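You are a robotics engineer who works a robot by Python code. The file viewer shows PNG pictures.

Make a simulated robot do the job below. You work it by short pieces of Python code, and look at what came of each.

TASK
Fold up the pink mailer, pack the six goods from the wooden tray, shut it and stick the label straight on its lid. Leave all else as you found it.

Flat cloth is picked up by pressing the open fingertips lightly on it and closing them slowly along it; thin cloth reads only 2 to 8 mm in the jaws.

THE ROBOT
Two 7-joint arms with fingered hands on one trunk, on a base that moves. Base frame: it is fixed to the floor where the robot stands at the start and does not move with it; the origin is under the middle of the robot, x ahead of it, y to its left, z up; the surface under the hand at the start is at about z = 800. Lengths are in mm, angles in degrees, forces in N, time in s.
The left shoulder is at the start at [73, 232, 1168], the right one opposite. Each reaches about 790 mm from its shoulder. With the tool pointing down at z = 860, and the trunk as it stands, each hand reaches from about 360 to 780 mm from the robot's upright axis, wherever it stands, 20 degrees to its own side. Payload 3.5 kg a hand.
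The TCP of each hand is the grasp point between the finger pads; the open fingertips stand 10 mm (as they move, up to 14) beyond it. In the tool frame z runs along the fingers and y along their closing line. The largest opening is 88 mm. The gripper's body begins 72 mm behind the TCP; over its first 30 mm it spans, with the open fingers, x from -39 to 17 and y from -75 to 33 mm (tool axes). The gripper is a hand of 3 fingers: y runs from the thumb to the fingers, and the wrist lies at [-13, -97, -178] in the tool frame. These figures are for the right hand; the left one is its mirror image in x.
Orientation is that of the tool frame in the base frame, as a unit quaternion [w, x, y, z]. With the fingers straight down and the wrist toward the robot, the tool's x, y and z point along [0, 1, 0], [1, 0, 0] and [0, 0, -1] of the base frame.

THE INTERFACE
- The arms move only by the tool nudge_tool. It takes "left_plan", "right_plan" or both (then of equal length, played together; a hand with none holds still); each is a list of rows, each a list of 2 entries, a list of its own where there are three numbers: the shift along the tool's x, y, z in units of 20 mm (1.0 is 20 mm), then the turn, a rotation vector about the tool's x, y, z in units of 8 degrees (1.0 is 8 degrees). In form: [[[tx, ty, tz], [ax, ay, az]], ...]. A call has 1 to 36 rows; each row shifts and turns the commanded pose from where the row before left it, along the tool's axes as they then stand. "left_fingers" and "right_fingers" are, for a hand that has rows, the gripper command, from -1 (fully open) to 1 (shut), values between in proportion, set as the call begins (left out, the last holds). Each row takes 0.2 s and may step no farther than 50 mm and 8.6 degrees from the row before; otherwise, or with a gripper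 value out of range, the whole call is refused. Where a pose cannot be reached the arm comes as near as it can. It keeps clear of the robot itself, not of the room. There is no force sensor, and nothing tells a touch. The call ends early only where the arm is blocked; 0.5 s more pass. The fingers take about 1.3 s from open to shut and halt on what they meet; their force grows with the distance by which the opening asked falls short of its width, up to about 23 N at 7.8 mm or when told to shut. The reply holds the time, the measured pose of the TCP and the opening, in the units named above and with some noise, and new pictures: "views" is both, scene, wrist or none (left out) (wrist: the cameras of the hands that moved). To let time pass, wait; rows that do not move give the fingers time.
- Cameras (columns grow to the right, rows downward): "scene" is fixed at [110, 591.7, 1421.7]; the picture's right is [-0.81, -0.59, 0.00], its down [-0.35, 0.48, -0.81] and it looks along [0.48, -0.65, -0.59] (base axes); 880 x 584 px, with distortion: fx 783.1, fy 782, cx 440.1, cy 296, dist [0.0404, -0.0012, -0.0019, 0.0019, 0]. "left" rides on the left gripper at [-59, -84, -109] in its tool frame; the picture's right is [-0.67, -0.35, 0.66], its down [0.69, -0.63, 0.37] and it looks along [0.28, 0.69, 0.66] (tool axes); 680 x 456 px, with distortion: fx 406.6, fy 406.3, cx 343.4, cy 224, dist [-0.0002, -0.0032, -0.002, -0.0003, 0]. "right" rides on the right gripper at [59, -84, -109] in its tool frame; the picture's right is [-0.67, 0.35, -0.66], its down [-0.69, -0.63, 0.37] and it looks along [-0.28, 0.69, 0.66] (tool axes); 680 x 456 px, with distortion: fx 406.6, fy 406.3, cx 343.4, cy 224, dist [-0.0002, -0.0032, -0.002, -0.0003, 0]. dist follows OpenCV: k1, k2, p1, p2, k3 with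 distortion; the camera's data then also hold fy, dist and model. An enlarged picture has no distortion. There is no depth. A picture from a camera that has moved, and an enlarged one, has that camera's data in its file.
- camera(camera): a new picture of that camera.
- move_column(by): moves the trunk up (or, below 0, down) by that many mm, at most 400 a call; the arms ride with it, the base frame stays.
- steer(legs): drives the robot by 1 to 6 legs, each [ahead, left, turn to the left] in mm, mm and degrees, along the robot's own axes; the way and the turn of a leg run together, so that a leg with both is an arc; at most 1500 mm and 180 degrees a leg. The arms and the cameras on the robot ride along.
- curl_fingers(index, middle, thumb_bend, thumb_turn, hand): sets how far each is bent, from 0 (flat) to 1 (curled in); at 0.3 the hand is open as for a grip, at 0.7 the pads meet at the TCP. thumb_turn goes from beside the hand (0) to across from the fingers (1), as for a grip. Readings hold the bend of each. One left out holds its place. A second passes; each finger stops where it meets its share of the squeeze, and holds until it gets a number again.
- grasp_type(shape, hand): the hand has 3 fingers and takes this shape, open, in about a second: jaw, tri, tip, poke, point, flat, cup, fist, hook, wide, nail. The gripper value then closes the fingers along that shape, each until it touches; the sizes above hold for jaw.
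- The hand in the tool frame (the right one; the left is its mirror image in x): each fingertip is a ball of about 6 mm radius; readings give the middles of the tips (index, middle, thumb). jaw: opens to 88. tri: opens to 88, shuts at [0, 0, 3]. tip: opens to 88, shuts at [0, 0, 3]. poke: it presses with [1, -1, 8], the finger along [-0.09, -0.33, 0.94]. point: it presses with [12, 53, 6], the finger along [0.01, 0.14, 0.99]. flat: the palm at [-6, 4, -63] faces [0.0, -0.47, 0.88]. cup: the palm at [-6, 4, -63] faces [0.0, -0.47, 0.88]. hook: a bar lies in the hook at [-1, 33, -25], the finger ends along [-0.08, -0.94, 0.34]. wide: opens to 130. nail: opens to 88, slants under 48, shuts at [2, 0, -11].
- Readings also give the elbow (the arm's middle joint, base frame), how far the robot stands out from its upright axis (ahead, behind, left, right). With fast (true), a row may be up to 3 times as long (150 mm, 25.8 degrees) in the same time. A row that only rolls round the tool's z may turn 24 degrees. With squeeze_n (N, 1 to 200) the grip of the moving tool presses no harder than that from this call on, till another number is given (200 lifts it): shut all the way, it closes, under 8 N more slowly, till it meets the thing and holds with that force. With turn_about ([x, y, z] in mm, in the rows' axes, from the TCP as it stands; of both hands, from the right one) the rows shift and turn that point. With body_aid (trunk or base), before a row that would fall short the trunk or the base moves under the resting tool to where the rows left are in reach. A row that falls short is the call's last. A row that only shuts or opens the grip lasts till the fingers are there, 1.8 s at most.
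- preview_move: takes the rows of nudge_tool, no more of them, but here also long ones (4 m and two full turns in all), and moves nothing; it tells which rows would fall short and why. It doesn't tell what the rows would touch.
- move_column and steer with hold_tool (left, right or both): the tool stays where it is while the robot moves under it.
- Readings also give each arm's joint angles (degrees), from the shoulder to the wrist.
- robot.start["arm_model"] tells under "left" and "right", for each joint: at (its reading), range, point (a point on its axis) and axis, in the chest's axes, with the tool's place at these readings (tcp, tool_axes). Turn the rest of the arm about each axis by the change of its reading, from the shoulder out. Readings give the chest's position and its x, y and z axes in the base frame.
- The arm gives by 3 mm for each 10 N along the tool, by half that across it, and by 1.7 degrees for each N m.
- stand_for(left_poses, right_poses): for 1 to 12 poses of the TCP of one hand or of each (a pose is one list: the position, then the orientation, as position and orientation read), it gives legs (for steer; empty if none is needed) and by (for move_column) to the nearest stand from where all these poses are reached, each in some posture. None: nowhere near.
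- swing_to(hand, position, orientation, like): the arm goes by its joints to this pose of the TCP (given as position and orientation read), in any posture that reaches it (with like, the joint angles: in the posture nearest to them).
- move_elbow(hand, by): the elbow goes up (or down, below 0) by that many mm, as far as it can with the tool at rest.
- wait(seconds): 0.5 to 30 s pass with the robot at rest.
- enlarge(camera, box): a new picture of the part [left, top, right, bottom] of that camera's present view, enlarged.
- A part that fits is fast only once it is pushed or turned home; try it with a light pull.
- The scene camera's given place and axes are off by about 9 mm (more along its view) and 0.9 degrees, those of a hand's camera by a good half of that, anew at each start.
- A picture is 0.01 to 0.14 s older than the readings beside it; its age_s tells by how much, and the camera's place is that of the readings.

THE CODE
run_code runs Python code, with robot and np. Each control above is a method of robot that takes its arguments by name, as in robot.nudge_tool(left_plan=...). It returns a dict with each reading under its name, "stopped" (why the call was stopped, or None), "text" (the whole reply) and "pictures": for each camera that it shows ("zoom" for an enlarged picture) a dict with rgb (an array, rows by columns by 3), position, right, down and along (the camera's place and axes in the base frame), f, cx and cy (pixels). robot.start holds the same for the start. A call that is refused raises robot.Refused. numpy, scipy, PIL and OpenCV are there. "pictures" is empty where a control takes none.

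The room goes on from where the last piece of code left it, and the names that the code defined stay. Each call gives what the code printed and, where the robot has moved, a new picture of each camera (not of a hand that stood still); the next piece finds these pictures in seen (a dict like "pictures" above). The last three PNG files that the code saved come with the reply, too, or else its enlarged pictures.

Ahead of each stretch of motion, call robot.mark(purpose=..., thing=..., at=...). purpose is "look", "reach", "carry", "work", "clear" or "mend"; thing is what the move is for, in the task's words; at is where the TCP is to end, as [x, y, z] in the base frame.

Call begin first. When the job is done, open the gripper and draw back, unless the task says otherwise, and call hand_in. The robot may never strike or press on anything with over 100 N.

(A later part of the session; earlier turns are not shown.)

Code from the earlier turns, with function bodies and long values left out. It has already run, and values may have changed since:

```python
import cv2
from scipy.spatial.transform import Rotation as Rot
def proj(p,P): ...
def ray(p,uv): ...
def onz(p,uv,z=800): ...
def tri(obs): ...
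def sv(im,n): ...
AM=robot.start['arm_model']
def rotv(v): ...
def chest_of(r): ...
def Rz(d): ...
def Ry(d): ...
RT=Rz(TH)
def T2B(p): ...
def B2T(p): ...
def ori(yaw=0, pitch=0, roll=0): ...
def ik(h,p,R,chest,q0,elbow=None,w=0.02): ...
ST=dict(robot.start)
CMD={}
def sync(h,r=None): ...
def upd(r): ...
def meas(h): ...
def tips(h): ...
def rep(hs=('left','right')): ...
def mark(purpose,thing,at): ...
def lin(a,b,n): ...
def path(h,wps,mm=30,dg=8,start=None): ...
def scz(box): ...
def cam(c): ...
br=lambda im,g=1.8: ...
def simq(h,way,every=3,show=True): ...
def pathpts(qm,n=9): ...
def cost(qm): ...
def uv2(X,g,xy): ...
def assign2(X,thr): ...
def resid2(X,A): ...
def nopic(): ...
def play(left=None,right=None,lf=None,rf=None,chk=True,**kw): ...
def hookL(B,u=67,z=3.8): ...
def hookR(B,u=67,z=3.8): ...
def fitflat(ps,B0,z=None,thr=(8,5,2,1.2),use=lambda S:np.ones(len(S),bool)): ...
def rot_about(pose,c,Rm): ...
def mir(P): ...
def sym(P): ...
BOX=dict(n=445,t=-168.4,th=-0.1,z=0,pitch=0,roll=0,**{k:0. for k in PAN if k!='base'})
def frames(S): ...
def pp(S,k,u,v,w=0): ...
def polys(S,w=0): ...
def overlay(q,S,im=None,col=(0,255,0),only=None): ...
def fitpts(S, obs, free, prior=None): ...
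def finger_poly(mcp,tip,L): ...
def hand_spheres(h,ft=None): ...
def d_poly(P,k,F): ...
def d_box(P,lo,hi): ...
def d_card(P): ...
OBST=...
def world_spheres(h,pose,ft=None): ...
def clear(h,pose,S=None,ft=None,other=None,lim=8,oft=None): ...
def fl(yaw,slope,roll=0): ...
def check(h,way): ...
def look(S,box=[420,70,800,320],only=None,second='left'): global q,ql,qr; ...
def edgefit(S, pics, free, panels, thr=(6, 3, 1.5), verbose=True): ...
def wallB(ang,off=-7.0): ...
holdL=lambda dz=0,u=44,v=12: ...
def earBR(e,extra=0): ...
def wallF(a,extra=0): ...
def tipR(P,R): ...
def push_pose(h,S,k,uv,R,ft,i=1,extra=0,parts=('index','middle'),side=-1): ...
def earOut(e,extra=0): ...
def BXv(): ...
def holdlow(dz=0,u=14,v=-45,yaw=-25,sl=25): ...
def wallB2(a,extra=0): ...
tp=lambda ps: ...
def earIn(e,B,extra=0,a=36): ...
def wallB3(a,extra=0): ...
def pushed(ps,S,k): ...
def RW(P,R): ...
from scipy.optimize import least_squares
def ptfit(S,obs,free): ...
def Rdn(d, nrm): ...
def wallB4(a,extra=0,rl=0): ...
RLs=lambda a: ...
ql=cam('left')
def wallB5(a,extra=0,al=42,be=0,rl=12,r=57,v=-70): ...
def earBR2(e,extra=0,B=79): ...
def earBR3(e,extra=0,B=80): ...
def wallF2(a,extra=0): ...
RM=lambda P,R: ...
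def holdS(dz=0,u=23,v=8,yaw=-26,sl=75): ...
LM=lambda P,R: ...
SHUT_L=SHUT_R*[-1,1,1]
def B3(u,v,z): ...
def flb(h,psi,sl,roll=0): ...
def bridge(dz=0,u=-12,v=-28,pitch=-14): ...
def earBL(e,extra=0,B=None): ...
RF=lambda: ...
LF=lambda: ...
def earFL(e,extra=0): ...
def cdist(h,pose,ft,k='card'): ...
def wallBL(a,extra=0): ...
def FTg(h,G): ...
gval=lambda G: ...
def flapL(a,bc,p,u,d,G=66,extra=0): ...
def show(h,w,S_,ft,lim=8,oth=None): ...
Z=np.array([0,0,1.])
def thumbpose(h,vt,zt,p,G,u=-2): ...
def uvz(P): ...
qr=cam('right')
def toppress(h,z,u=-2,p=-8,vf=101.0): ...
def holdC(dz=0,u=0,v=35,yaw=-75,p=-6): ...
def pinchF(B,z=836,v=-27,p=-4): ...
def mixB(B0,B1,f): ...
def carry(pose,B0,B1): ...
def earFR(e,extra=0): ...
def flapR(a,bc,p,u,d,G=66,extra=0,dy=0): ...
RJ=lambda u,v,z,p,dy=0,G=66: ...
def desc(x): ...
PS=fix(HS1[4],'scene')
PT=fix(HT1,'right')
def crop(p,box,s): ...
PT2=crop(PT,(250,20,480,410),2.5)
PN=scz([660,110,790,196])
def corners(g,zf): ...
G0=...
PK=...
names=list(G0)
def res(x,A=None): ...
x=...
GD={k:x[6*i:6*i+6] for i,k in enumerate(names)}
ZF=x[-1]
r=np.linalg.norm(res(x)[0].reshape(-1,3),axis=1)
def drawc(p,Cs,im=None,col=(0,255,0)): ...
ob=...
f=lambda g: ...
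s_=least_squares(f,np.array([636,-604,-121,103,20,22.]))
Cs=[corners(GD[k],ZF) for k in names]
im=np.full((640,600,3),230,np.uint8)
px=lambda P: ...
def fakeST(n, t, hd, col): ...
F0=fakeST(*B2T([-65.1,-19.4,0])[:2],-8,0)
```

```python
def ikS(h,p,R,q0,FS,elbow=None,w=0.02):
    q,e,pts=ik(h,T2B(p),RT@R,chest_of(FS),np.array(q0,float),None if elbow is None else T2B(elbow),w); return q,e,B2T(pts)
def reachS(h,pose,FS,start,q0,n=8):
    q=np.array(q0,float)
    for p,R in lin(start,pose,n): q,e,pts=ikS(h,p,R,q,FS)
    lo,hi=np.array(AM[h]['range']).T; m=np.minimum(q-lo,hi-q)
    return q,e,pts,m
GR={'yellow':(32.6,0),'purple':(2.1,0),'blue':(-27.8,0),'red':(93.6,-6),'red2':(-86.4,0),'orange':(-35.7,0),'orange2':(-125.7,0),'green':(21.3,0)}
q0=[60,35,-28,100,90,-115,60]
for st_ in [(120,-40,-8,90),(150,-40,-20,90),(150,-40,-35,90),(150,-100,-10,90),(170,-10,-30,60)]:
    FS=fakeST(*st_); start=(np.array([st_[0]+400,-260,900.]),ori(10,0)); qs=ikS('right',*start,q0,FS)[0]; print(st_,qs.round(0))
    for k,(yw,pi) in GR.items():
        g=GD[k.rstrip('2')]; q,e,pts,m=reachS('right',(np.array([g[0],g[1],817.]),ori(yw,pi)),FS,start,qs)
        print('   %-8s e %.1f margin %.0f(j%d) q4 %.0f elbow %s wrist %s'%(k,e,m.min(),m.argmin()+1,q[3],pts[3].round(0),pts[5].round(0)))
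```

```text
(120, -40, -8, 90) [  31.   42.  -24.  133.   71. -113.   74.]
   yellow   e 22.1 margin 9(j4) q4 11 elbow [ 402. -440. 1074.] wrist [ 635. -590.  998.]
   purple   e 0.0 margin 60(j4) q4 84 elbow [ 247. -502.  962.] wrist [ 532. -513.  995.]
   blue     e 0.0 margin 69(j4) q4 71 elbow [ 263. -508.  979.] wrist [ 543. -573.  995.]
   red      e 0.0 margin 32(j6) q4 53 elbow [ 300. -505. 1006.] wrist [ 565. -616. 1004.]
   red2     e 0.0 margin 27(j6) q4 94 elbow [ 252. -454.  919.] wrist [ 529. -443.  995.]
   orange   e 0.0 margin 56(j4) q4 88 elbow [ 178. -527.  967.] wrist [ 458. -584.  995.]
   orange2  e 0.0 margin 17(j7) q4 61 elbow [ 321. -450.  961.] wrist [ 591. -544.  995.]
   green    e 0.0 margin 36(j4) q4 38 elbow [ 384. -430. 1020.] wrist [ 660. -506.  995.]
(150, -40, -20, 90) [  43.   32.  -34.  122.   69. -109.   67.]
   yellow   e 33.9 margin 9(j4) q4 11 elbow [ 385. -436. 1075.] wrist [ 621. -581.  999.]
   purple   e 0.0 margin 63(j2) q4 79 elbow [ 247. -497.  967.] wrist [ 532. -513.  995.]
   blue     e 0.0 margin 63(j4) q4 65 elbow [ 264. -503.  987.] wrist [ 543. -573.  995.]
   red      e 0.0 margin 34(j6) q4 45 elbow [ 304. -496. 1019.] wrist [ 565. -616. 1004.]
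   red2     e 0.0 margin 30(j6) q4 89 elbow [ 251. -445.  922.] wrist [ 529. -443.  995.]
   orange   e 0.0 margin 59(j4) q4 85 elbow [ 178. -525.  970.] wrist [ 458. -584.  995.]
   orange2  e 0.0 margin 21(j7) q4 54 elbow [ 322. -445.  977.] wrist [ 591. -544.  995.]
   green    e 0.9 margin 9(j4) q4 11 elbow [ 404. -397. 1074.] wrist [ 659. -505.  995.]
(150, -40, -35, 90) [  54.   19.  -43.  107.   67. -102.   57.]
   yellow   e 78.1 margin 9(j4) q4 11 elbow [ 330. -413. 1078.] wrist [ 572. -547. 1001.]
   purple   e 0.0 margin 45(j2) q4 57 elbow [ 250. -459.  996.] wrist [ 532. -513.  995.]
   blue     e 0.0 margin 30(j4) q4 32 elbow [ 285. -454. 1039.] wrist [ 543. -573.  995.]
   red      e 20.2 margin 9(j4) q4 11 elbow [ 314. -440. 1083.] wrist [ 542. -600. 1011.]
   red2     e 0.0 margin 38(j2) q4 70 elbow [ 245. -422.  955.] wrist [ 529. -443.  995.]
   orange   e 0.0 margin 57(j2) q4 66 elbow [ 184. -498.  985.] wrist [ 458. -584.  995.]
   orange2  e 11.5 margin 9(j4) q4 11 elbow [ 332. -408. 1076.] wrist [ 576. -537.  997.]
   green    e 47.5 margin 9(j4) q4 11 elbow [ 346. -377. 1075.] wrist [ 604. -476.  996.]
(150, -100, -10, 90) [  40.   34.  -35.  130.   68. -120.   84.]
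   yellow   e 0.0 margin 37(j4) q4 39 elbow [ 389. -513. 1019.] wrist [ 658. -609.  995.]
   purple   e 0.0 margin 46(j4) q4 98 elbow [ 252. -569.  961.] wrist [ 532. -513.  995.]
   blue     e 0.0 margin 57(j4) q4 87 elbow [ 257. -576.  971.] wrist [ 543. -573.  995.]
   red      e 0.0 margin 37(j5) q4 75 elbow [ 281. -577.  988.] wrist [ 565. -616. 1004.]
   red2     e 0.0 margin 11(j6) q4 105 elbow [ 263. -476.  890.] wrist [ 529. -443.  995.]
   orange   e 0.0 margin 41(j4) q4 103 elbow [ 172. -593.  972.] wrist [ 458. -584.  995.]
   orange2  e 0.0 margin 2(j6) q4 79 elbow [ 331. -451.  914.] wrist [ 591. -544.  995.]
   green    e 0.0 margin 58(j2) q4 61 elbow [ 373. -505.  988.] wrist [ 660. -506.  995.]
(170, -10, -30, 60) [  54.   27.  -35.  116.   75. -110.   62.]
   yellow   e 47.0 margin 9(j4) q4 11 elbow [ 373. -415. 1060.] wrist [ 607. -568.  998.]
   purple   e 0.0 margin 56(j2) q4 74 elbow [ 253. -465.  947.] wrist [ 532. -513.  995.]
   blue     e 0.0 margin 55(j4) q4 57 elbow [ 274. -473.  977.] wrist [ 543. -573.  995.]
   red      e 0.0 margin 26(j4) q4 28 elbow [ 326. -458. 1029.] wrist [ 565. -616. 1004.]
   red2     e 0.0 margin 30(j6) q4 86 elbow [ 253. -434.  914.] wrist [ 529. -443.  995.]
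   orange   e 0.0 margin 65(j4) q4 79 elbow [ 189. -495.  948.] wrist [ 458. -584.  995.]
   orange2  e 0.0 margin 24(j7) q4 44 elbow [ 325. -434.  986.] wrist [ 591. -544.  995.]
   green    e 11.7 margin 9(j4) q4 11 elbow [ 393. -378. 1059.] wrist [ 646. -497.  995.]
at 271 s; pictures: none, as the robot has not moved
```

```python
GR.pop('red'); 
for st_ in [(120,-40,4,70),(140,-45,2,80),(140,-30,8,80)]:
    FS=fakeST(*st_); start=(np.array([560,-260,900.]),ori(10,0)); qs=ikS('right',*start,q0,FS)[0]; print(st_,qs.round(0))
    for k,(yw,pi) in GR.items():
        g=GD[k.rstrip('2')]; q,e,pts,m=reachS('right',(np.array([g[0],g[1],817.]),ori(yw,pi)),FS,start,qs)
        print('   %-8s e %.1f margin %.0f(j%d) q4 %.0f elbow %s wrist %s'%(k,e,m.min(),m.argmin()+1,q[3],pts[3].round(0),pts[5].round(0)))
    for nme,P in (('A',(575,-180,815)),('B',(575,-270,815))):
        q,e,pts,m=reachS('right',(np.array(P,float),ori(0,0)),FS,start,qs); print('   place',nme,'e %.1f margin %.0f(j%d)'%(e,m.min(),m.argmin()+1),q.round(0),pts[3].round(0))
g0=thumbpose('right',116,840,4,18)
for B1 in (dict(BOX,n=560,t=-230,th=0),dict(BOX,n=575,t=-220,th=0)):
    o=simq('right',lin(CMD['right'],g0,2)+lin(g0,carry(g0,BOX,B1),5),every=10)
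```

```text
(120, -40, 4, 70) [  22.   48.   -7.  137.   78. -118.   77.]
   yellow   e 0.0 margin 33(j4) q4 35 elbow [ 413. -461. 1008.] wrist [ 658. -609.  995.]
   purple   e 0.0 margin 47(j4) q4 97 elbow [ 255. -494.  923.] wrist [ 532. -513.  995.]
   blue     e 0.0 margin 60(j4) q4 84 elbow [ 269. -505.  940.] wrist [ 543. -573.  995.]
   red2     e 0.0 margin 17(j6) q4 108 elbow [ 261. -459.  892.] wrist [ 529. -443.  995.]
   orange   e 0.0 margin 46(j4) q4 98 elbow [ 190. -505.  927.] wrist [ 458. -584.  995.]
   orange2  e 0.0 margin 3(j6) q4 79 elbow [ 336. -441.  910.] wrist [ 591. -544.  995.]
   green    e 0.0 margin 63(j4) q4 65 elbow [ 380. -453.  956.] wrist [ 660. -506.  995.]
   place A e 0.0 margin 17(j4) [  25.   32.  -27.  127.   50. -117.   87.] [ 320. -402.  876.]
   place B e 0.0 margin 16(j4) [  15.   40.  -13.  128.   54. -105.   72.] [ 272. -454.  891.]
(140, -45, 2, 80) [  22.   46.  -11.  138.   75. -117.   78.]
   yellow   e 0.0 margin 39(j4) q4 41 elbow [ 405. -473. 1002.] wrist [ 658. -609.  995.]
   purple   e 0.0 margin 45(j4) q4 99 elbow [ 251. -506.  936.] wrist [ 532. -513.  995.]
   blue     e 0.0 margin 57(j4) q4 87 elbow [ 265. -514.  949.] wrist [ 543. -573.  995.]
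   red2     e 0.0 margin 18(j6) q4 109 elbow [ 260. -458.  893.] wrist [ 529. -443.  995.]
   orange   e 0.0 margin 44(j4) q4 100 elbow [ 185. -514.  940.] wrist [ 458. -584.  995.]
   orange2  e 0.0 margin 3(j6) q4 81 elbow [ 336. -441.  910.] wrist [ 591. -544.  995.]
   green    e 0.0 margin 66(j4) q4 68 elbow [ 378. -465.  961.] wrist [ 660. -506.  995.]
   place A e 0.0 margin 17(j4) [  24.   30.  -31.  127.   47. -116.   88.] [ 321. -406.  882.]
   place B e 0.0 margin 15(j4) [  14.   40.  -17.  129.   51. -104.   73.] [ 274. -461.  899.]
(140, -30, 8, 80) [  10.   43.    4.  142.   77. -120.   73.]
   yellow   e 0.0 margin 41(j4) q4 43 elbow [ 416. -455.  993.] wrist [ 658. -609.  995.]
   purple   e 0.0 margin 44(j4) q4 100 elbow [ 261. -464.  914.] wrist [ 532. -513.  995.]
   blue     e 0.0 margin 57(j4) q4 87 elbow [ 279. -478.  931.] wrist [ 543. -573.  995.]
   red2     e 0.0 margin 23(j6) q4 111 elbow [ 267. -418.  879.] wrist [ 529. -443.  995.]
   orange   e 0.0 margin 45(j4) q4 99 elbow [ 205. -472.  919.] wrist [ 458. -584.  995.]
   orange2  e 0.0 margin 11(j6) q4 83 elbow [ 349. -417.  904.] wrist [ 591. -544.  995.]
   green    e 0.0 margin 67(j2) q4 71 elbow [ 385. -440.  945.] wrist [ 660. -506.  995.]
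   place A e 0.0 margin 12(j4) [  13.   29.  -20.  132.   45. -116.   81.] [ 304. -383.  867.]
   place B e 0.0 margin 11(j4) [   3.   35.   -3.  133.   50. -104.   65.] [ 255. -427.  883.]
0 q [  65.   43.  -30.   95.  119. -104.   -5.] e 0.0 wrist [ 445. -302. 1033.] elbow [ 223. -452.  931.]
6 q [  87.   34.  -24.   24.  128. -122.  -51.] e 0.0 wrist [ 571. -446. 1013.] elbow [ 290. -385. 1012.]
0 q [  65.   43.  -30.   95.  119. -104.   -5.] e 0.0 wrist [ 445. -302. 1033.] elbow [ 223. -452.  931.]
6 q [  95.   32.  -61.   11.  157. -114.  -63.] e 5.4 wrist [ 578. -434. 1014.] elbow [ 303. -356. 1037.]
at 271 s; pictures: none, as the robot has not moved
```

```python
pl,Rl=CMD['left']; p,R=CMD['right']
park=(np.array([335,50,905.]),ori(-70,0))
wl=path('left',[(pl+Z*30,Rl,20),(pl+Z*95+np.array([-15,5,0]),Rl),park],mm=34)
print([clear('left',l,BOX,SHUT_L,lim=10) for l in wl[2:]])
g0=thumbpose('right',114.5,838,3,18)
w1=[(p+Z*10,R),(p+Z*16,R),(p+Z*16,R)]+lin((p+Z*16,R),g0,3)
mark('reach','mailer right wall',g0[0])
play(left=wl,right=w1,rf=gval(40))
play(right=[g0]*2,rf=1)
rep(); print([uvz(t_).tolist() for t_ in tips('right')])
B1=dict(BOX,n=560,t=-230,th=0)
wr=[carry(g0,BOX,mixB(BOX,B1,f)) for f in (0.06,0.2,0.38,0.56,0.74,0.9,1)]
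mark('carry','mailer',wr[-1][0])
play(right=wr); BOX.update(B1); rep(['right'])
S=dict(BOX); look(S,[440,60,820,312])
S=edgefit(S,[q,qr],['n','t','th','B','F','lid'],['tuck','wL','wR','oL','oR','F'],thr=(10,5,2))
sv(overlay(q,S,br(q['rgb'],1.3)),'a.png')
```

```text
['', '', '', '', '', '', '', '']
left 10 rows; ik err 0.0, limit margin 2, elbow t min 266, forearm clear 111, end q [67, 80, -40, 142, 105, -72, 38] elbow [ 266.  426. 1049.]
right 6 rows; ik err 0.0, limit margin 42, elbow t min -453, forearm clear 132, end q [60, 42, -27, 95, 118, -101, -9] elbow [ 210. -452.  912.]
right 2 rows; ik err 0.0, limit margin 46, elbow t min -456, forearm clear 132, end q [60, 43, -27, 96, 118, -100, -9] elbow [ 213. -456.  912.]
left T [335.5  49.8 904.3] err [ 0.5 -0.2 -0.7] rot [ 0.1 -0.1  0. ] gap 0.3 bend [0.73, 0.72, 0.75, 1.0] 
   tips [[329.4, 50.7, 902.5], [345.3, 53.5, 902.5], [338.6, 48.2, 905.1]] q [66, 81, -38, 143, 105, -72, 39] elb [ 264.  424. 1052.]
right T [ 446.5 -209.9  840.3] err [-0.3 -1.  -0.2] rot [-0.3  0.2  0.1] gap 5.4 bend [0.68, 0.68, 0.69, 1.0] 
   tips [[447.1, -200.9, 837.6], [457.0, -202.6, 837.3], [444.9, -216.8, 838.5]] q [61, 43, -27, 97, 118, -100, -8] elb [ 208. -460.  916.]
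[[-3.1, -97.6, 837.6], [6.9, -97.7, 837.3], [-2.7, -113.7, 838.5]]
right 7 rows; ik err 0.0, limit margin 29, elbow t min -456, forearm clear 126, end q [84, 35, -25, 31, 129, -122, -47] elbow [ 287. -396.  999.]
right T [ 557.9 -337.7  842. ] err [-0.1 -2.1  1.5] rot [-0.3  0.3 -0.1] gap 5.8 bend [0.7, 0.67, 0.68, 1.0] 
   tips [[554.9, -329.1, 840.0], [567.6, -328.3, 840.0], [560.7, -345.6, 839.1]] q [83, 36, -26, 34, 130, -122, -46] elb [ 281. -405.  993.]
{'n': 563.0, 't': -231.9, 'th': -2.7, 'B': 91.6, 'F': 81.0, 'lid': -4.5} n 46 med 0.38
at 278 s; pictures: scene, right, left, a.png
```

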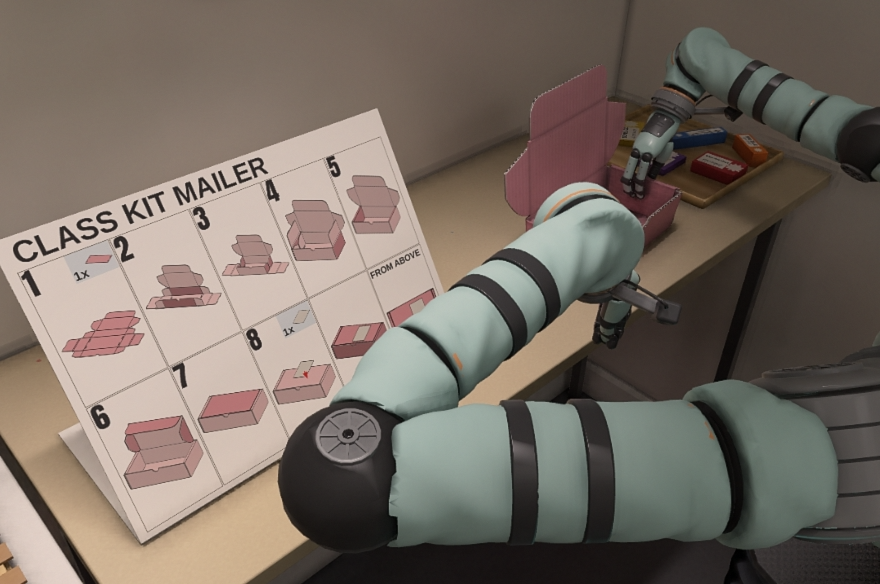

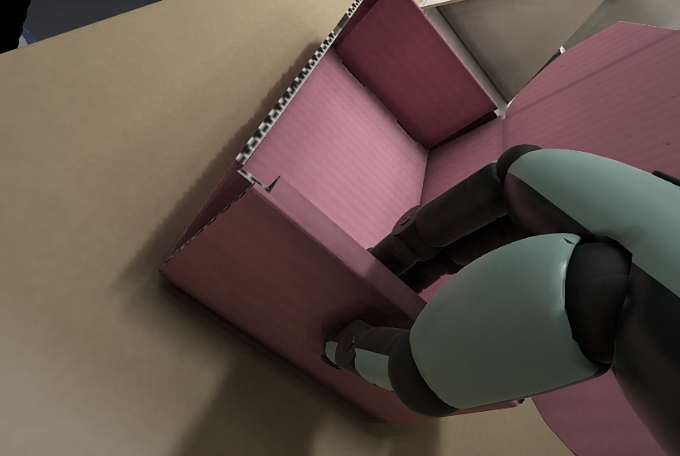

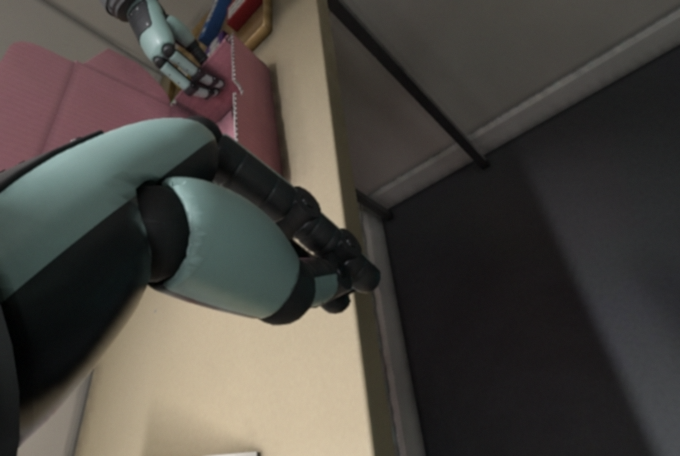

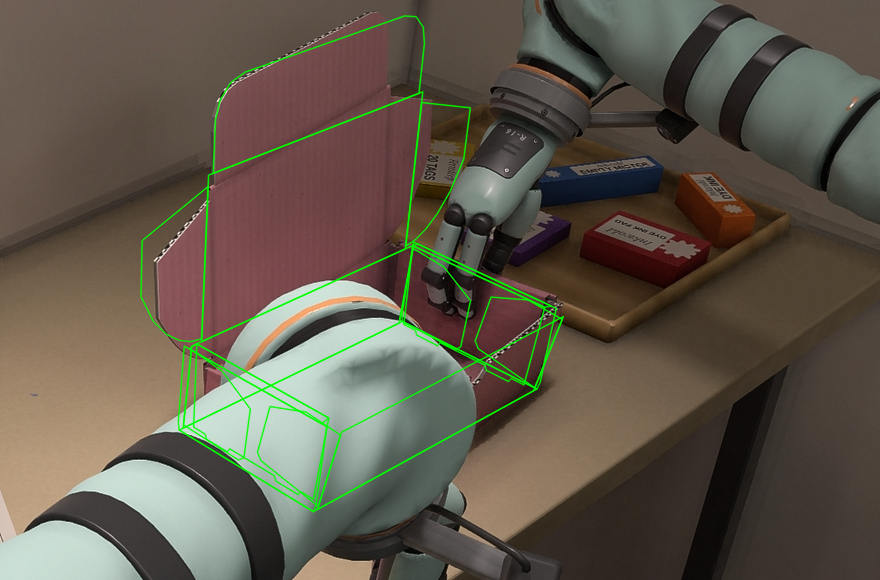

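```python
S=dict(BOX,n=545,t=-230,th=10,B=84,lid=0,F=82)
obs=[(q,'wL',(202.8,149.1,1),(156,262)),(q,'wR',(220.4,-96.5,1),(390,98)),(q,'F',(-117.7,-105,0),(558,301)),(qr,'F',(-117.7,-105,0),(240,160)),(qr,'base',(57,101,1),(428,150)),(qr,'base',(-57,-108.5,-1),(161,268))]
S=ptfit(S,obs,['n','t','th','z','roll'])
S=edgefit(S,[q,qr,ql],['n','t','th','B','F','lid'],['tuck','wL','wR','oL','oR','F'],thr=(4,2.5,1.5))
sv(overlay(q,S,br(q['rgb'],1.3)),'a.png')
```

```text
{'n': 549.9, 't': -228.7, 'th': 6.9, 'z': 2.9, 'roll': -0.4} res mm [ 1.4  0.4 -1.9 -0.3  2.8  2.   0.2 -0.8  1.2  0.9  1.5  0.7]
{'n': 550.7, 't': -229.8, 'th': 5.6, 'B': 85.8, 'F': 83.9, 'lid': -2.7} n 165 med 0.28
at 278 s; pictures: a.png
```

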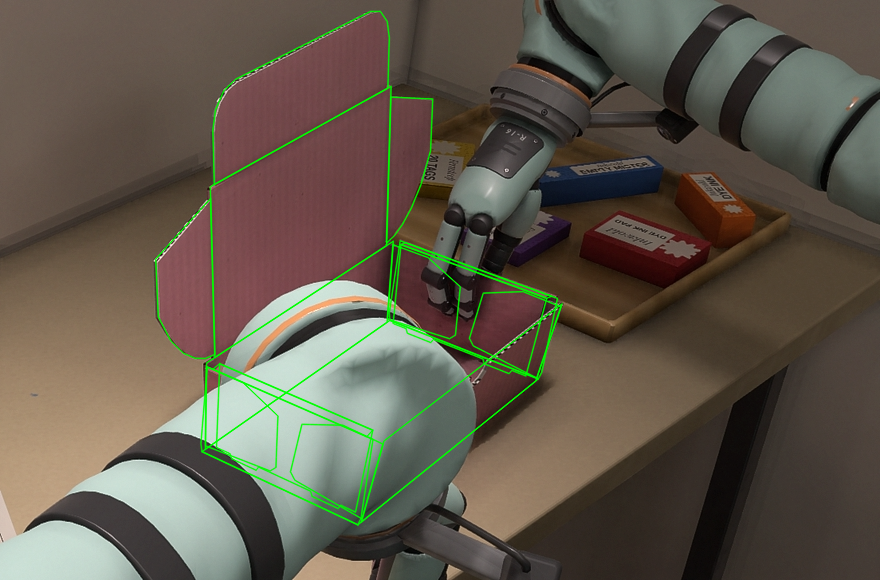

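```python
BOX.update(n=550.3,t=-229.3,th=6,B=84,F=82,lid=0)
p,R=CMD['right']; hov=(np.array([545,-440,935.]),ori(32,8))
wr=[(p-Z*2,R),(p-Z*2,R)]+path('right',[(p+Z*50+np.array([-3,0,0]),R),hov],start=(p-Z*2,R),mm=28)
print([clear('right',w,BOX,FTg('right',67),lim=8) for w in wr])
park=(np.array([325,160,785.]),ori(-50,52)); wl=path('left',[(np.array([345,130,850.]),ori(-60,26)),park],mm=30)
mark('clear','mailer',hov[0])
play(left=wl,right=wr,rf=gval(67)); rep()
```

```text
['', '', '', '', '', '', '', '', '', '', '', '']
left 8 rows; ik err 5.4, limit margin 0, elbow t min 368, forearm clear 132, end q [-23, 30, 12, 129, 131, -44, -74] elbow [-77. 368. 834.]
right 12 rows; ik err 0.0, limit margin 29, elbow t min -520, forearm clear 144, end q [65, 61, -18, 76, 110, -87, 2] elbow [ 183. -520.  989.]
Traceback (most recent call last):
  File "code173", line 7, in <module>
    play(left=wl,right=wr,rf=gval(67)); rep()
    ~~~~^^^^^^^^^^^^^^^^^^^^^^^^^^^^^^
  File "code28", line 11, in play
    if chk and not all([check(h,w) for h,w in W.items()]): raise RuntimeError('path check failed')
                                                           ^^^^^^^^^^^^^^^^^^^^^^^^^^^^^^^^^^^^^^^
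RuntimeError: path check failed
at 278 s; pictures: none, as the robot has not moved
```

```python
park=(np.array([340,170,785.]),ori(-55,50)); wl=path('left',[(np.array([380,110,850.]),ori(-68,24)),park],mm=28)
print([round(cdist('left',l,SHUT_L,'table')) for l in wl])
play(left=wl,right=wr,rf=gval(67)); rep()
def after(P,st_): 
    o=B2T([*ST['robot x, y, heading'][:2],0]); hd=ST['robot x, y, heading'][2]+10.6
    return np.array([st_[0],st_[1],st_[3]])+Rz(st_[2]-hd)@(P-o)
N_,P_,r_=world_spheres('left',meas('left'),LF()); STN=(130,-35,4,80); P2=np.array([after(x_,STN) for x_ in P_]); print({k:round((OBST[k](P2)-r_).min()) for k in OBST},after(meas('left')[0],STN),after(B2T(ST['left_elbow']),STN))
o=B2T([*ST['robot x, y, heading'][:2],0]); hd=ST['robot x, y, heading'][2]+10.6
d_=Rz(-(hd+STN[2])/2)@(np.array([STN[0],STN[1],0])-o); print(d_,STN[2]-hd)
```

```text
[102, 85, 68, 51, 44, 45, 50, 58]
left 8 rows; ik err 0.0, limit margin 1, elbow t min 397, forearm clear 155, end q [-19, 37, 12, 125, 136, -46, -73] elbow [-44. 397. 842.]
right 12 rows; ik err 0.0, limit margin 29, elbow t min -520, forearm clear 144, end q [65, 61, -18, 76, 110, -87, 2] elbow [ 183. -520.  989.]
left T [338.8 168.9 784.7] err [-1.2 -1.1 -0.3] rot [ 0.   0.  -0.1] gap 0.3 bend [0.73, 0.72, 0.75, 1.0] 
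   tips [[334.1, 166.3, 781.2], [348.1, 173.9, 783.4], [341.3, 169.5, 787.1]] q [-20, 39, 12, 125, 138, -45, -75] elb [-46. 404. 851.]
right T [ 546.1 -439.6  935.2] err [1.1 0.4 0.2] rot [ 0.  -0.1 -0.4] gap 52.5 bend [0.45, 0.46, 0.48, 1.0] 
   tips [[571.9, -417.6, 936.8], [579.7, -430.8, 936.7], [517.4, -457.2, 928.5]] q [65, 61, -18, 76, 110, -87, 3] elb [ 183. -521.  992.]
{'table': 55, 'tray': 662, 'goods': 686, 'card': 51, 'wallR': 921, 'wallB': 375} [478.93507097 243.58673021 864.7       ] [ 53.82553237 393.64182073 930.6       ]
[190.44249222   2.69216582   0.        ] 12.000000000000002
at 281 s; pictures: scene, right, left
```

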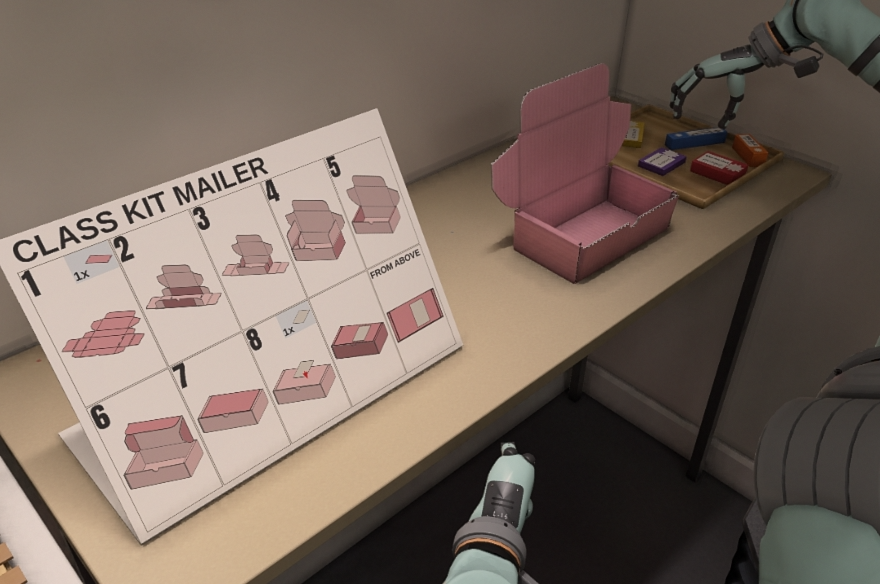

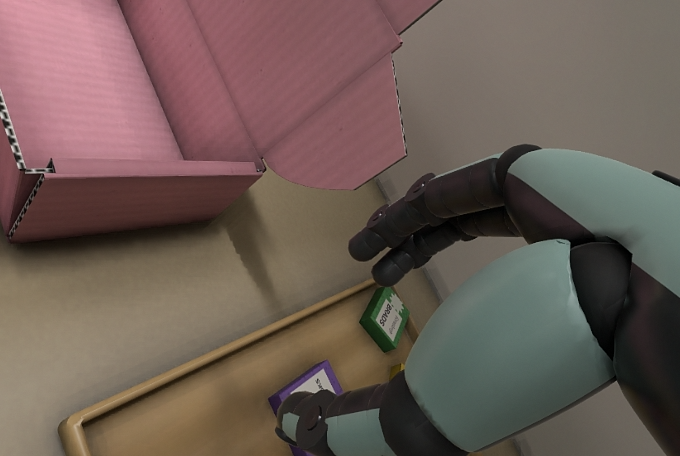

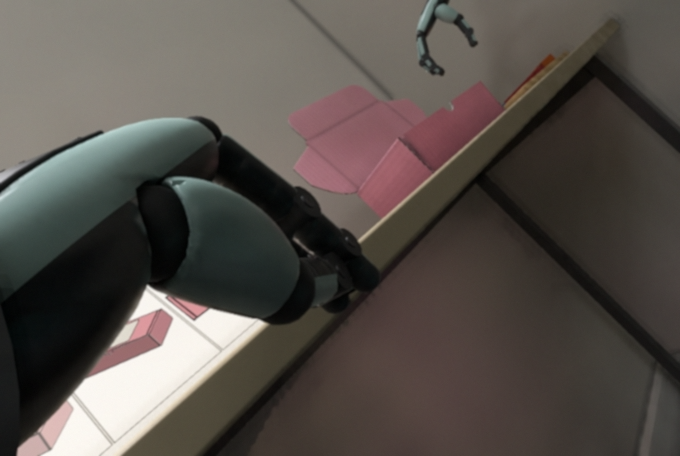

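```python
q=scz([470,50,710,290]); qr=cam('right'); ql=cam('left')
S=edgefit(dict(BOX),[q,qr,ql],['n','t','th','B','F','lid','wL','wR'],['tuck','wL','wR','oL','oR','F'],thr=(5,2.5,1.5))
sv(overlay(q,S,br(q['rgb'],1.3),only=['base','F','B','lid','tuck','wL','wR','oL','oR']),'a.png'); BOX.update({k:S[k] for k in('n','t','th','B','F','lid')})
mark('reach','goods in the tray',hov[0])
r=upd(robot.move_column(by=80,hold_tool='right')); print(r['stopped'],ST['trunk travel left (down, up)'],meas('left')[0].round(0),meas('right')[0].round(0))
assert meas('left')[0][2]>855
r=upd(robot.steer(legs=[[190,3,12]],hold_tool='right')); print(r['stopped'],ST['robot x, y, heading'],B2T([*ST['robot x, y, heading'][:2],0]))
sync('left'); sync('right'); rep()
```

```text
{'n': 559.3, 't': -230.6, 'th': 0.6, 'B': 80.0, 'F': 84.4, 'lid': 5.0, 'wL': 12.7, 'wR': 3.8} n 182 med 0.31
None [-218.0, 236.0] [342. 169. 864.] [ 544. -437.  933.]
None [115.5, -52.4, -7.0] [123.1680836 -30.2594313   0.       ]
left T [478.5 242.6 865.4] err [0. 0. 0.] rot [0. 0. 0.] gap 0.3 bend [0.73, 0.72, 0.75, 1.0] 
   tips [[474.5, 239.0, 861.9], [486.7, 249.3, 864.1], [480.9, 243.6, 867.8]] q [-16, 30, 12, 119, 128, -55, -63] elb [ 58. 356. 896.]
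right T [ 540.4 -442.3  934.2] err [0. 0. 0.] rot [0. 0. 0.] gap 52.5 bend [0.45, 0.46, 0.48, 1.0] 
   tips [[566.2, -420.3, 935.8], [574.0, -433.5, 935.6], [511.7, -459.9, 927.6]] q [-18, 70, 31, 117, 109, -67, -1] elb [ 164. -561. 1057.]
at 288 s; pictures: scene, right, left, a.png
```

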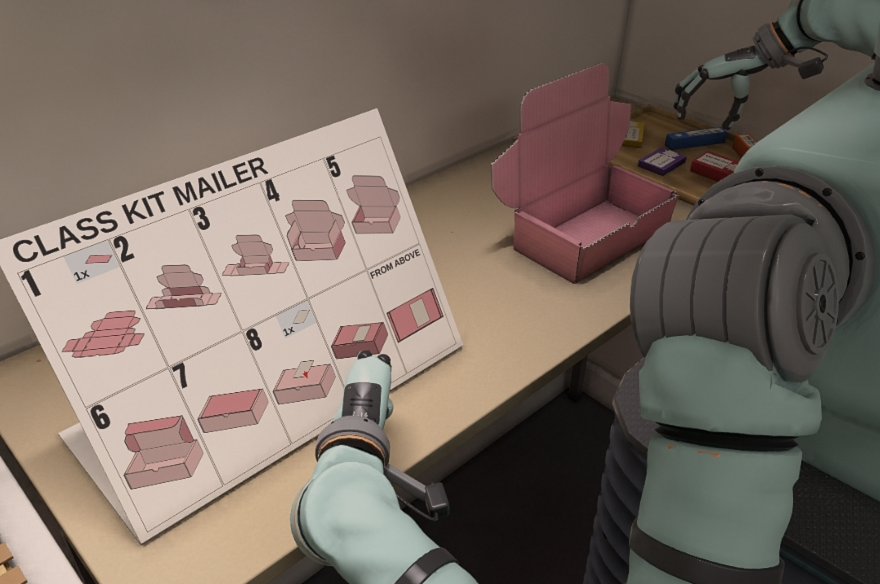

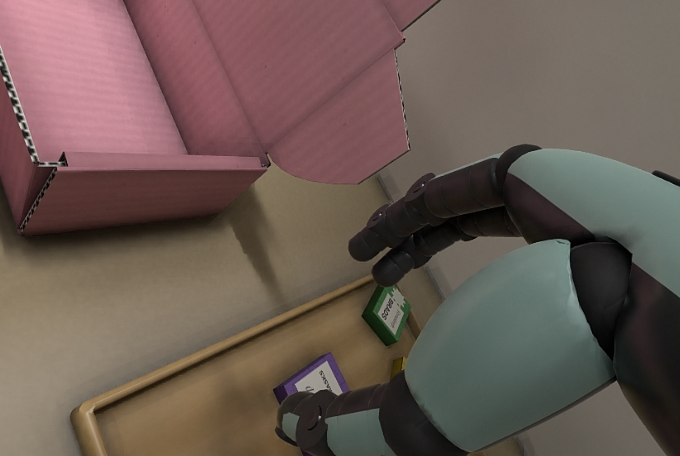

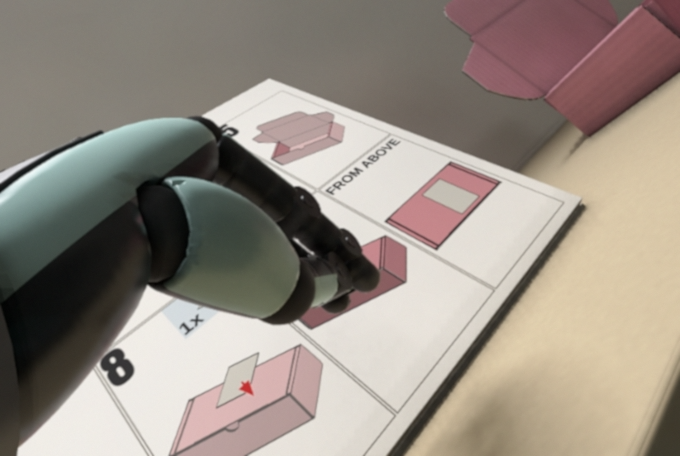

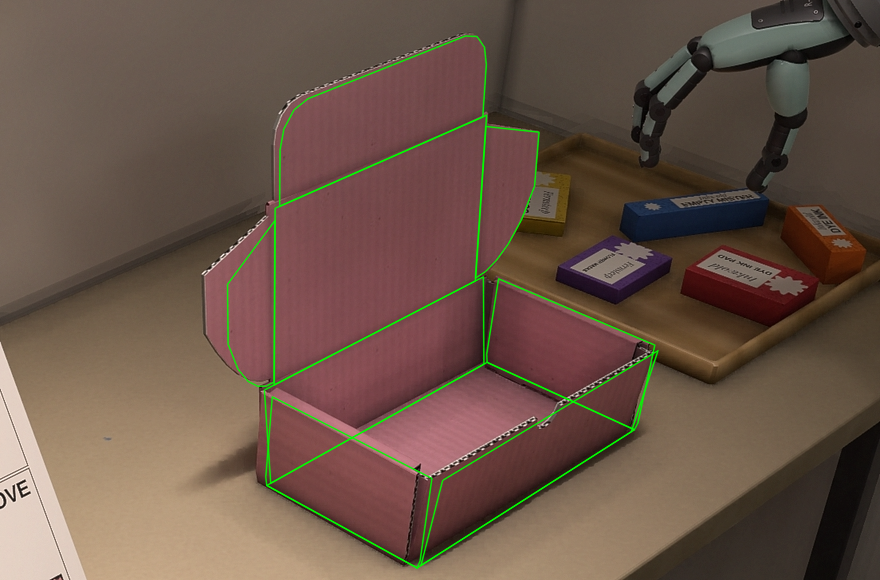

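```python
S=dict(BOX,n=559,t=-226,th=0,B=84,lid=0,F=82)
obs=[(q,'wL',(202.8,149.1,1),(205,275)),(q,'wR',(202.8,-149.1,1),(538,131)),(q,'wR',(220.4,-96.5,1),(488,125)),(q,'F',(-117.7,-105,0),(655,346)),(q,'F',(-117.7,105,0),(427,477)),(q,'oL',(57,108.5,-1),(257,482)),(q,'oL',(-57,108.5,-1),(408,563)),(qr,'F',(-117.7,-105,0),(21,168)),(qr,'base',(-57,-108.5,-1),(11,240)),(qr,'wR',(202.8,-149.1,1),(407,156))]
S=ptfit(S,obs,['n','t','th','B','F','lid'])
S=edgefit(S,[q,qr],['n','t','th','B','F','lid'],['tuck','wL','wR','oL','oR','F'],thr=(2.5,1.5))
sv(overlay(q,S,br(q['rgb'],1.3),only=['base','F','B','lid','tuck','wL','wR','oL','oR']),'a.png')
qr2=cam('right'); sv(drawc(qr2,Cs,overlay(qr2,S,br(qr2['rgb'],1.4),only=['base','F','B','lid','wR','oR'])),'b.png')
```

```text
{'n': 563.2, 't': -229.5, 'th': -0.7, 'B': 82.0, 'F': 83.8, 'lid': 3.0} res mm [ 0.   0.   0.1 -0.1 -0.   0.5 -0.8  3.2  2.   0.2  0.3 -0.6 -2.4  1.
  1.6 -0.  -1.   1.5  0.5 -0.3]
{'n': 564.0, 't': -228.5, 'th': -0.8, 'B': 84.0, 'F': 82.6, 'lid': -0.1} n 147 med 0.29
at 288 s; pictures: a.png, b.png
```

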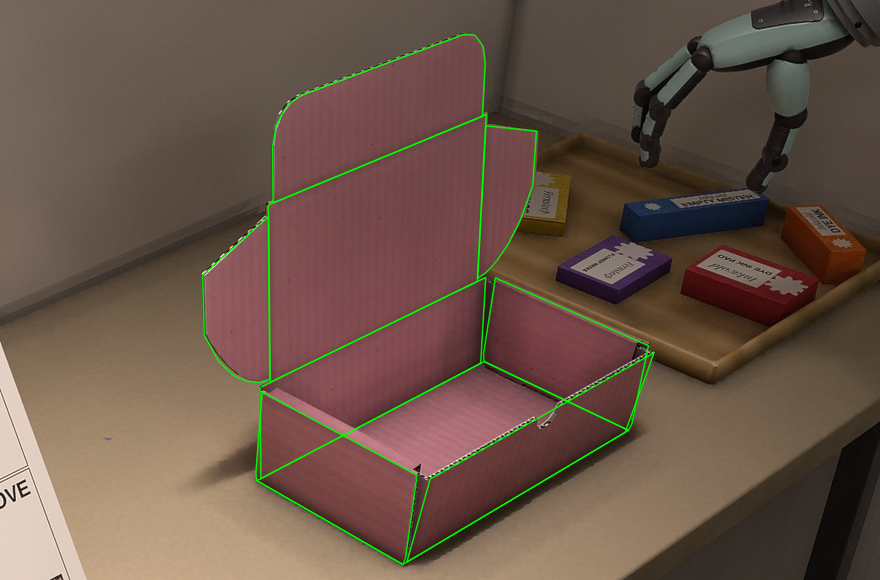

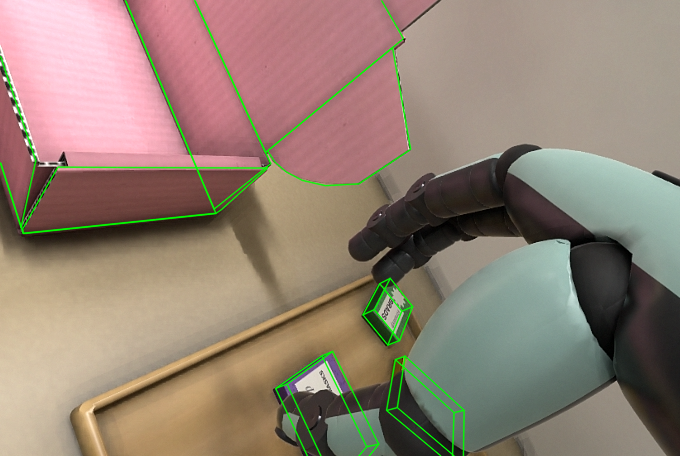

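```python
BOX.update(n=564,t=-228.6,th=-0.8,B=84,F=82.6,lid=0)
# name: hand yaw at pick, width in the jaws, TCP z at pick, shift of the grasp along hand x, place u, v, height of the support
PLAN={'yellow':(32.6,47.3,815.5,4,0,45,0),'purple':(2.1,48.6,815.5,0,0,42,10.8),'red':(-86.4,51.8,817.5,0,0,-53.5,0),'green':(21.3,48.3,816,0,0,-42.5,18.3),'orange':(-35.7,72.9,827.5,0,-3,-76,18.3),'blue':(-27.8,20.8,818,0,0,36.5,22.2)}
def pickpose(k,dz=0):
    yw,W,z,sx=PLAN[k][:4]; R=ori(yw,0); g=GD[k]; return (np.array([g[0],g[1],z+dz])+R[:,0]*(sx+1.0),R)
def placepose(k,dz=0):
    yw,W,z,sx,u,v,h=PLAN[k]; R=ori(BOX['th'],0); return (B3(u,v,h+z-ZF+0.5+dz)+R[:,0]*(sx+1.0),R)
def heldC(k,pose):
    p0,R0_=pickpose(k); C=corners(GD[k],ZF); return pose[0]+((C-p0)@R0_)@pose[1].T
def boxpts(C):
    E=[(0,1),(1,2),(2,3),(3,0),(4,5),(5,6),(6,7),(7,4),(0,4),(1,5),(2,6),(3,7)]; return np.vstack([C[a]+(C[b_]-C[a])*np.linspace(0,1,9)[:,None] for a,b_ in E])
def d_cub(P,C):
    c=C.mean(0); A=np.array([C[0]-C[3],C[0]-C[1],C[0]-C[4]]); h=np.linalg.norm(A,axis=1)/2; L=(P-c)@(A/(2*h[:,None])).T; return np.linalg.norm(np.maximum(np.abs(L)-h,0),axis=1)
def d_rim(P): return np.min([d_box(P,a,b_) for a,b_ in(((502,-672,800),(508.5,-426,815)),((775.5,-672,800),(782,-426,815)),((502,-432.5,800),(782,-426,815)),((502,-672,800),(782,-665.5,815)))],0)
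CUR={k:corners(GD[k],ZF) for k in names}
def chk_pack(way,G,held=None,skip=(),cur=None):
    cur=CUR if cur is None else cur; F=frames(BOX); out={}
    for w in way:
        N,P,r=world_spheres('right',w,FTg('right',G)); D={'rim':(d_rim(P)-r).min(),'wall':(P[:,1]+688-r).min()}
        for k in('F','B','lid','tuck','wR','iR','iL','oR'): D[k]=(d_poly(P,k,F)-r).min()
        for k,C in cur.items():
            if k!=held and k not in skip: D[k]=(d_cub(P,C)-r).min()
        if held:
            Q=boxpts(heldC(held,w))
            for k in('F','B','lid','wR','iR','iL','oR'): D['h/'+k]=d_poly(Q,k,F).min()
            for k,C in cur.items():
                if k!=held: D['h/'+k]=d_cub(Q,C).min()
        for k,v in D.items(): out[k]=min(out.get(k,99),v)
    return {k:round(v) for k,v in out.items() if v<(25 if k=='wall' else 10)}
def smooth(way,start,n=1):
    P=np.array([start[0]]+[w[0] for w in way])
    for _ in range(n): P[1:-1]=0.25*P[:-2]+0.5*P[1:-1]+0.25*P[2:]
    return [(p_,w[1]) for p_,w in zip(P[1:],way)]
def midR(Ra,Rb,f): return Ra@rotv(Rot.from_matrix(Ra.T@Rb).as_rotvec()*f)
def way_pick(k,start,frombox=True):
    g=pickpose(k); wp=[]
    if frombox: wp.append((np.array([556,-425,915.]),midR(start[1],g[1],0.5 if k!='red' else 0.45)))
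    a=path('right',wp+[pickpose(k,52)],start=start,mm=42); a=smooth(a,start)
    return a+[pickpose(k,d_) for d_ in (32,16,6,0)]
def way_place(k):
    g=pickpose(k); pl=placepose(k); top=(np.array([pl[0][0],pl[0][1],912.]),pl[1])
    a=[pickpose(k,d_) for d_ in (8,26)]
    b_=path('right',[pickpose(k,60),(np.array([556,-432,912.]),midR(g[1],pl[1],0.75)),top],start=a[-1],mm=40); b_=smooth(b_,a[-1])
    h=912-pl[0][2]; return a+b_+[placepose(k,h*f) for f in (0.72,0.44,0.2,0.06,0)]
ORDER=['yellow','purple','red','green','orange','blue']
cur=dict(CUR); st=CMD['right']; allw=[]
for i,k in enumerate(ORDER):
    G=min(PLAN[k][1]+12+(9 if k!='orange' else 15),100)
    wp=way_pick(k,st,i>0); wc=way_place(k)
    print(k,len(wp),len(wc),'pick',chk_pack(wp,G,None,(k,),cur),'carry',chk_pack(wc,PLAN[k][1]+12,k,(),cur),end=' ')
    cur[k]=heldC(k,wc[-1]); st=(np.array([*wc[-1][0][:2],905.]),wc[-1][1]); print('release',chk_pack([wc[-1],placepose(k,25),st],PLAN[k][1]+12+7,None,(k,),cur)); allw+=[wp,wc+[st]]
o=simq('right',sum(allw,[]),show=False); j=0; lo,hi=np.array(AM['right']['range']).T
for w in allw:
    s_=o[j:j+len(w)]; j+=len(w); print('err %.1f margin %.0f elbow t %.0f z %.0f'%(max(a[1] for a in s_),min(np.minimum(a[0]-lo,hi-a[0]).min() for a in s_),min(a[2][3][1] for a in s_),min(a[2][3][2] for a in s_)),s_[-1][0].round(0))
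```

```text
yellow 10 21 pick {'rim': 0} carry {'rim': 8, 'B': 5, 'lid': 7} release {'B': 4, 'lid': 6}
purple 13 18 pick {} carry {'B': 6, 'lid': 7, 'yellow': 4, 'h/yellow': 0} release {'B': 4, 'lid': 7, 'yellow': 6}
red 16 21 pick {} carry {'B': 4, 'lid': 6} release {'B': 3, 'lid': 6}
green 13 18 pick {'rim': -6} carry {'rim': 0, 'B': 7, 'lid': 7, 'red': 3, 'h/red': 0} release {'B': 5, 'lid': 5, 'red': 5}
orange 13 17 pick {'rim': 4, 'wall': 12, 'lid': 8, 'wR': 8, 'blue': 8} carry {'wall': 13, 'F': 9, 'B': 7, 'lid': 7, 'iR': 9, 'h/green': 3, 'h/red': 0} release {'F': 5, 'B': 4, 'lid': 5, 'wR': 10, 'iR': 9}
blue 12 20 pick {} carry {'purple': 3, 'h/green': 8, 'h/purple': 0, 'h/red': 4} release {'purple': 3}
err 0.0 margin 30 elbow t -563 z 1031 [ 49.  54.  -7.  32. 104. -80. -42.]
err 0.0 margin 7 elbow t -563 z 951 [  47.   53.  -42.  135.   76. -123.  116.]
err 0.0 margin 7 elbow t -568 z 1007 [  8.  65.  -1.  95.  75. -62.  28.]
err 0.0 margin 7 elbow t -566 z 958 [  46.   54.  -40.  135.   76. -122.  115.]
err 0.0 margin 7 elbow t -566 z 1021 [  17.   79.  -26.  106.   80. -115.  157.]
err 0.0 margin 7 elbow t -570 z 1000 [ 30.  74. -27. 136.  71. -96.  96.]
err 0.0 margin 9 elbow t -572 z 1005 [ 39.  56. -16.  62.  91. -66.  -7.]
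err 0.0 margin 7 elbow t -568 z 981 [  29.   67.  -24.  136.   73. -104.   96.]
err 0.0 margin 8 elbow t -567 z 1022 [-12.  66.  18.  97.  63. -70.  61.]
err 0.0 margin 8 elbow t -566 z 993 [ 20.  70. -15. 136.  72. -98.  88.]
err 0.0 margin 10 elbow t -563 z 1006 [ 11.  64.   3.  82.  64. -68.  50.]
err 0.0 margin 7 elbow t -563 z 958 [  43.   54.  -38.  135.   76. -123.  113.]
at 288 s; pictures: none, as the robot has not moved
```

```python
PLAN={'yellow':(31,47.3,815.5,8,-3,45,0),'purple':(2.1,48.6,815.5,0,-3,42,10.8),'red':(-86.4,51.8,817.5,0,-3,-53.5,0),'green':(21.3,48.3,816,0,-3,-42.5,18.3),'orange':(-33,72.9,827.5,0,-3,-76,18.3),'blue':(-27.8,20.8,818,0,-2,36.5,22.2)}
def way_pick(k,start,frombox=True,off=0):
    g=pickpose(k); wp=[]; sh=lambda w:(w[0]+w[1][:,1]*off,w[1])
    if frombox: wp.append((np.array([548,-425,915.]),midR(start[1],g[1],0.5 if k!='red' else 0.45)))
    a=path('right',wp+[sh(pickpose(k,52))],start=start,mm=42); a=smooth(a,start)
    return a+[sh(pickpose(k,d_)) for d_ in (32,16,6,0)]
wp=way_pick('yellow',CMD['right'],False,-1.0); print(chk_pack(wp,68,None,('yellow',)))
mark('reach','yellow TAGS box',wp[-1][0])
play(right=wp,rf=gval(68)); rep(['right'])
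qr=cam('right'); sv(drawc(qr,[CUR['yellow'],CUR['green']],br(qr['rgb'],1.8)),'a.png')
z=scz([600,95,700,161]); sv(drawc(z,[CUR['yellow']],br(z['rgb'],2)),'b.png')
```

```text
{'rim': 2}
right 10 rows; ik err 0.0, limit margin 36, elbow t min -563, forearm clear 117, end q [45, 55, -7, 38, 103, -78, -38] elbow [ 394. -475. 1024.]
right T [ 727.  -538.5  816.1] err [-0.8  0.5  0.6] rot [ 0.1 -0.  -0. ] gap 54.2 bend [0.45, 0.45, 0.46, 0.99] 
   tips [[752.9, -516.7, 813.1], [760.9, -529.4, 812.4], [697.6, -556.0, 814.1]] q [43, 58, -10, 42, 107, -77, -36] elb [ 388. -486. 1025.]
at 290 s; pictures: scene, right, a.png, b.png
```

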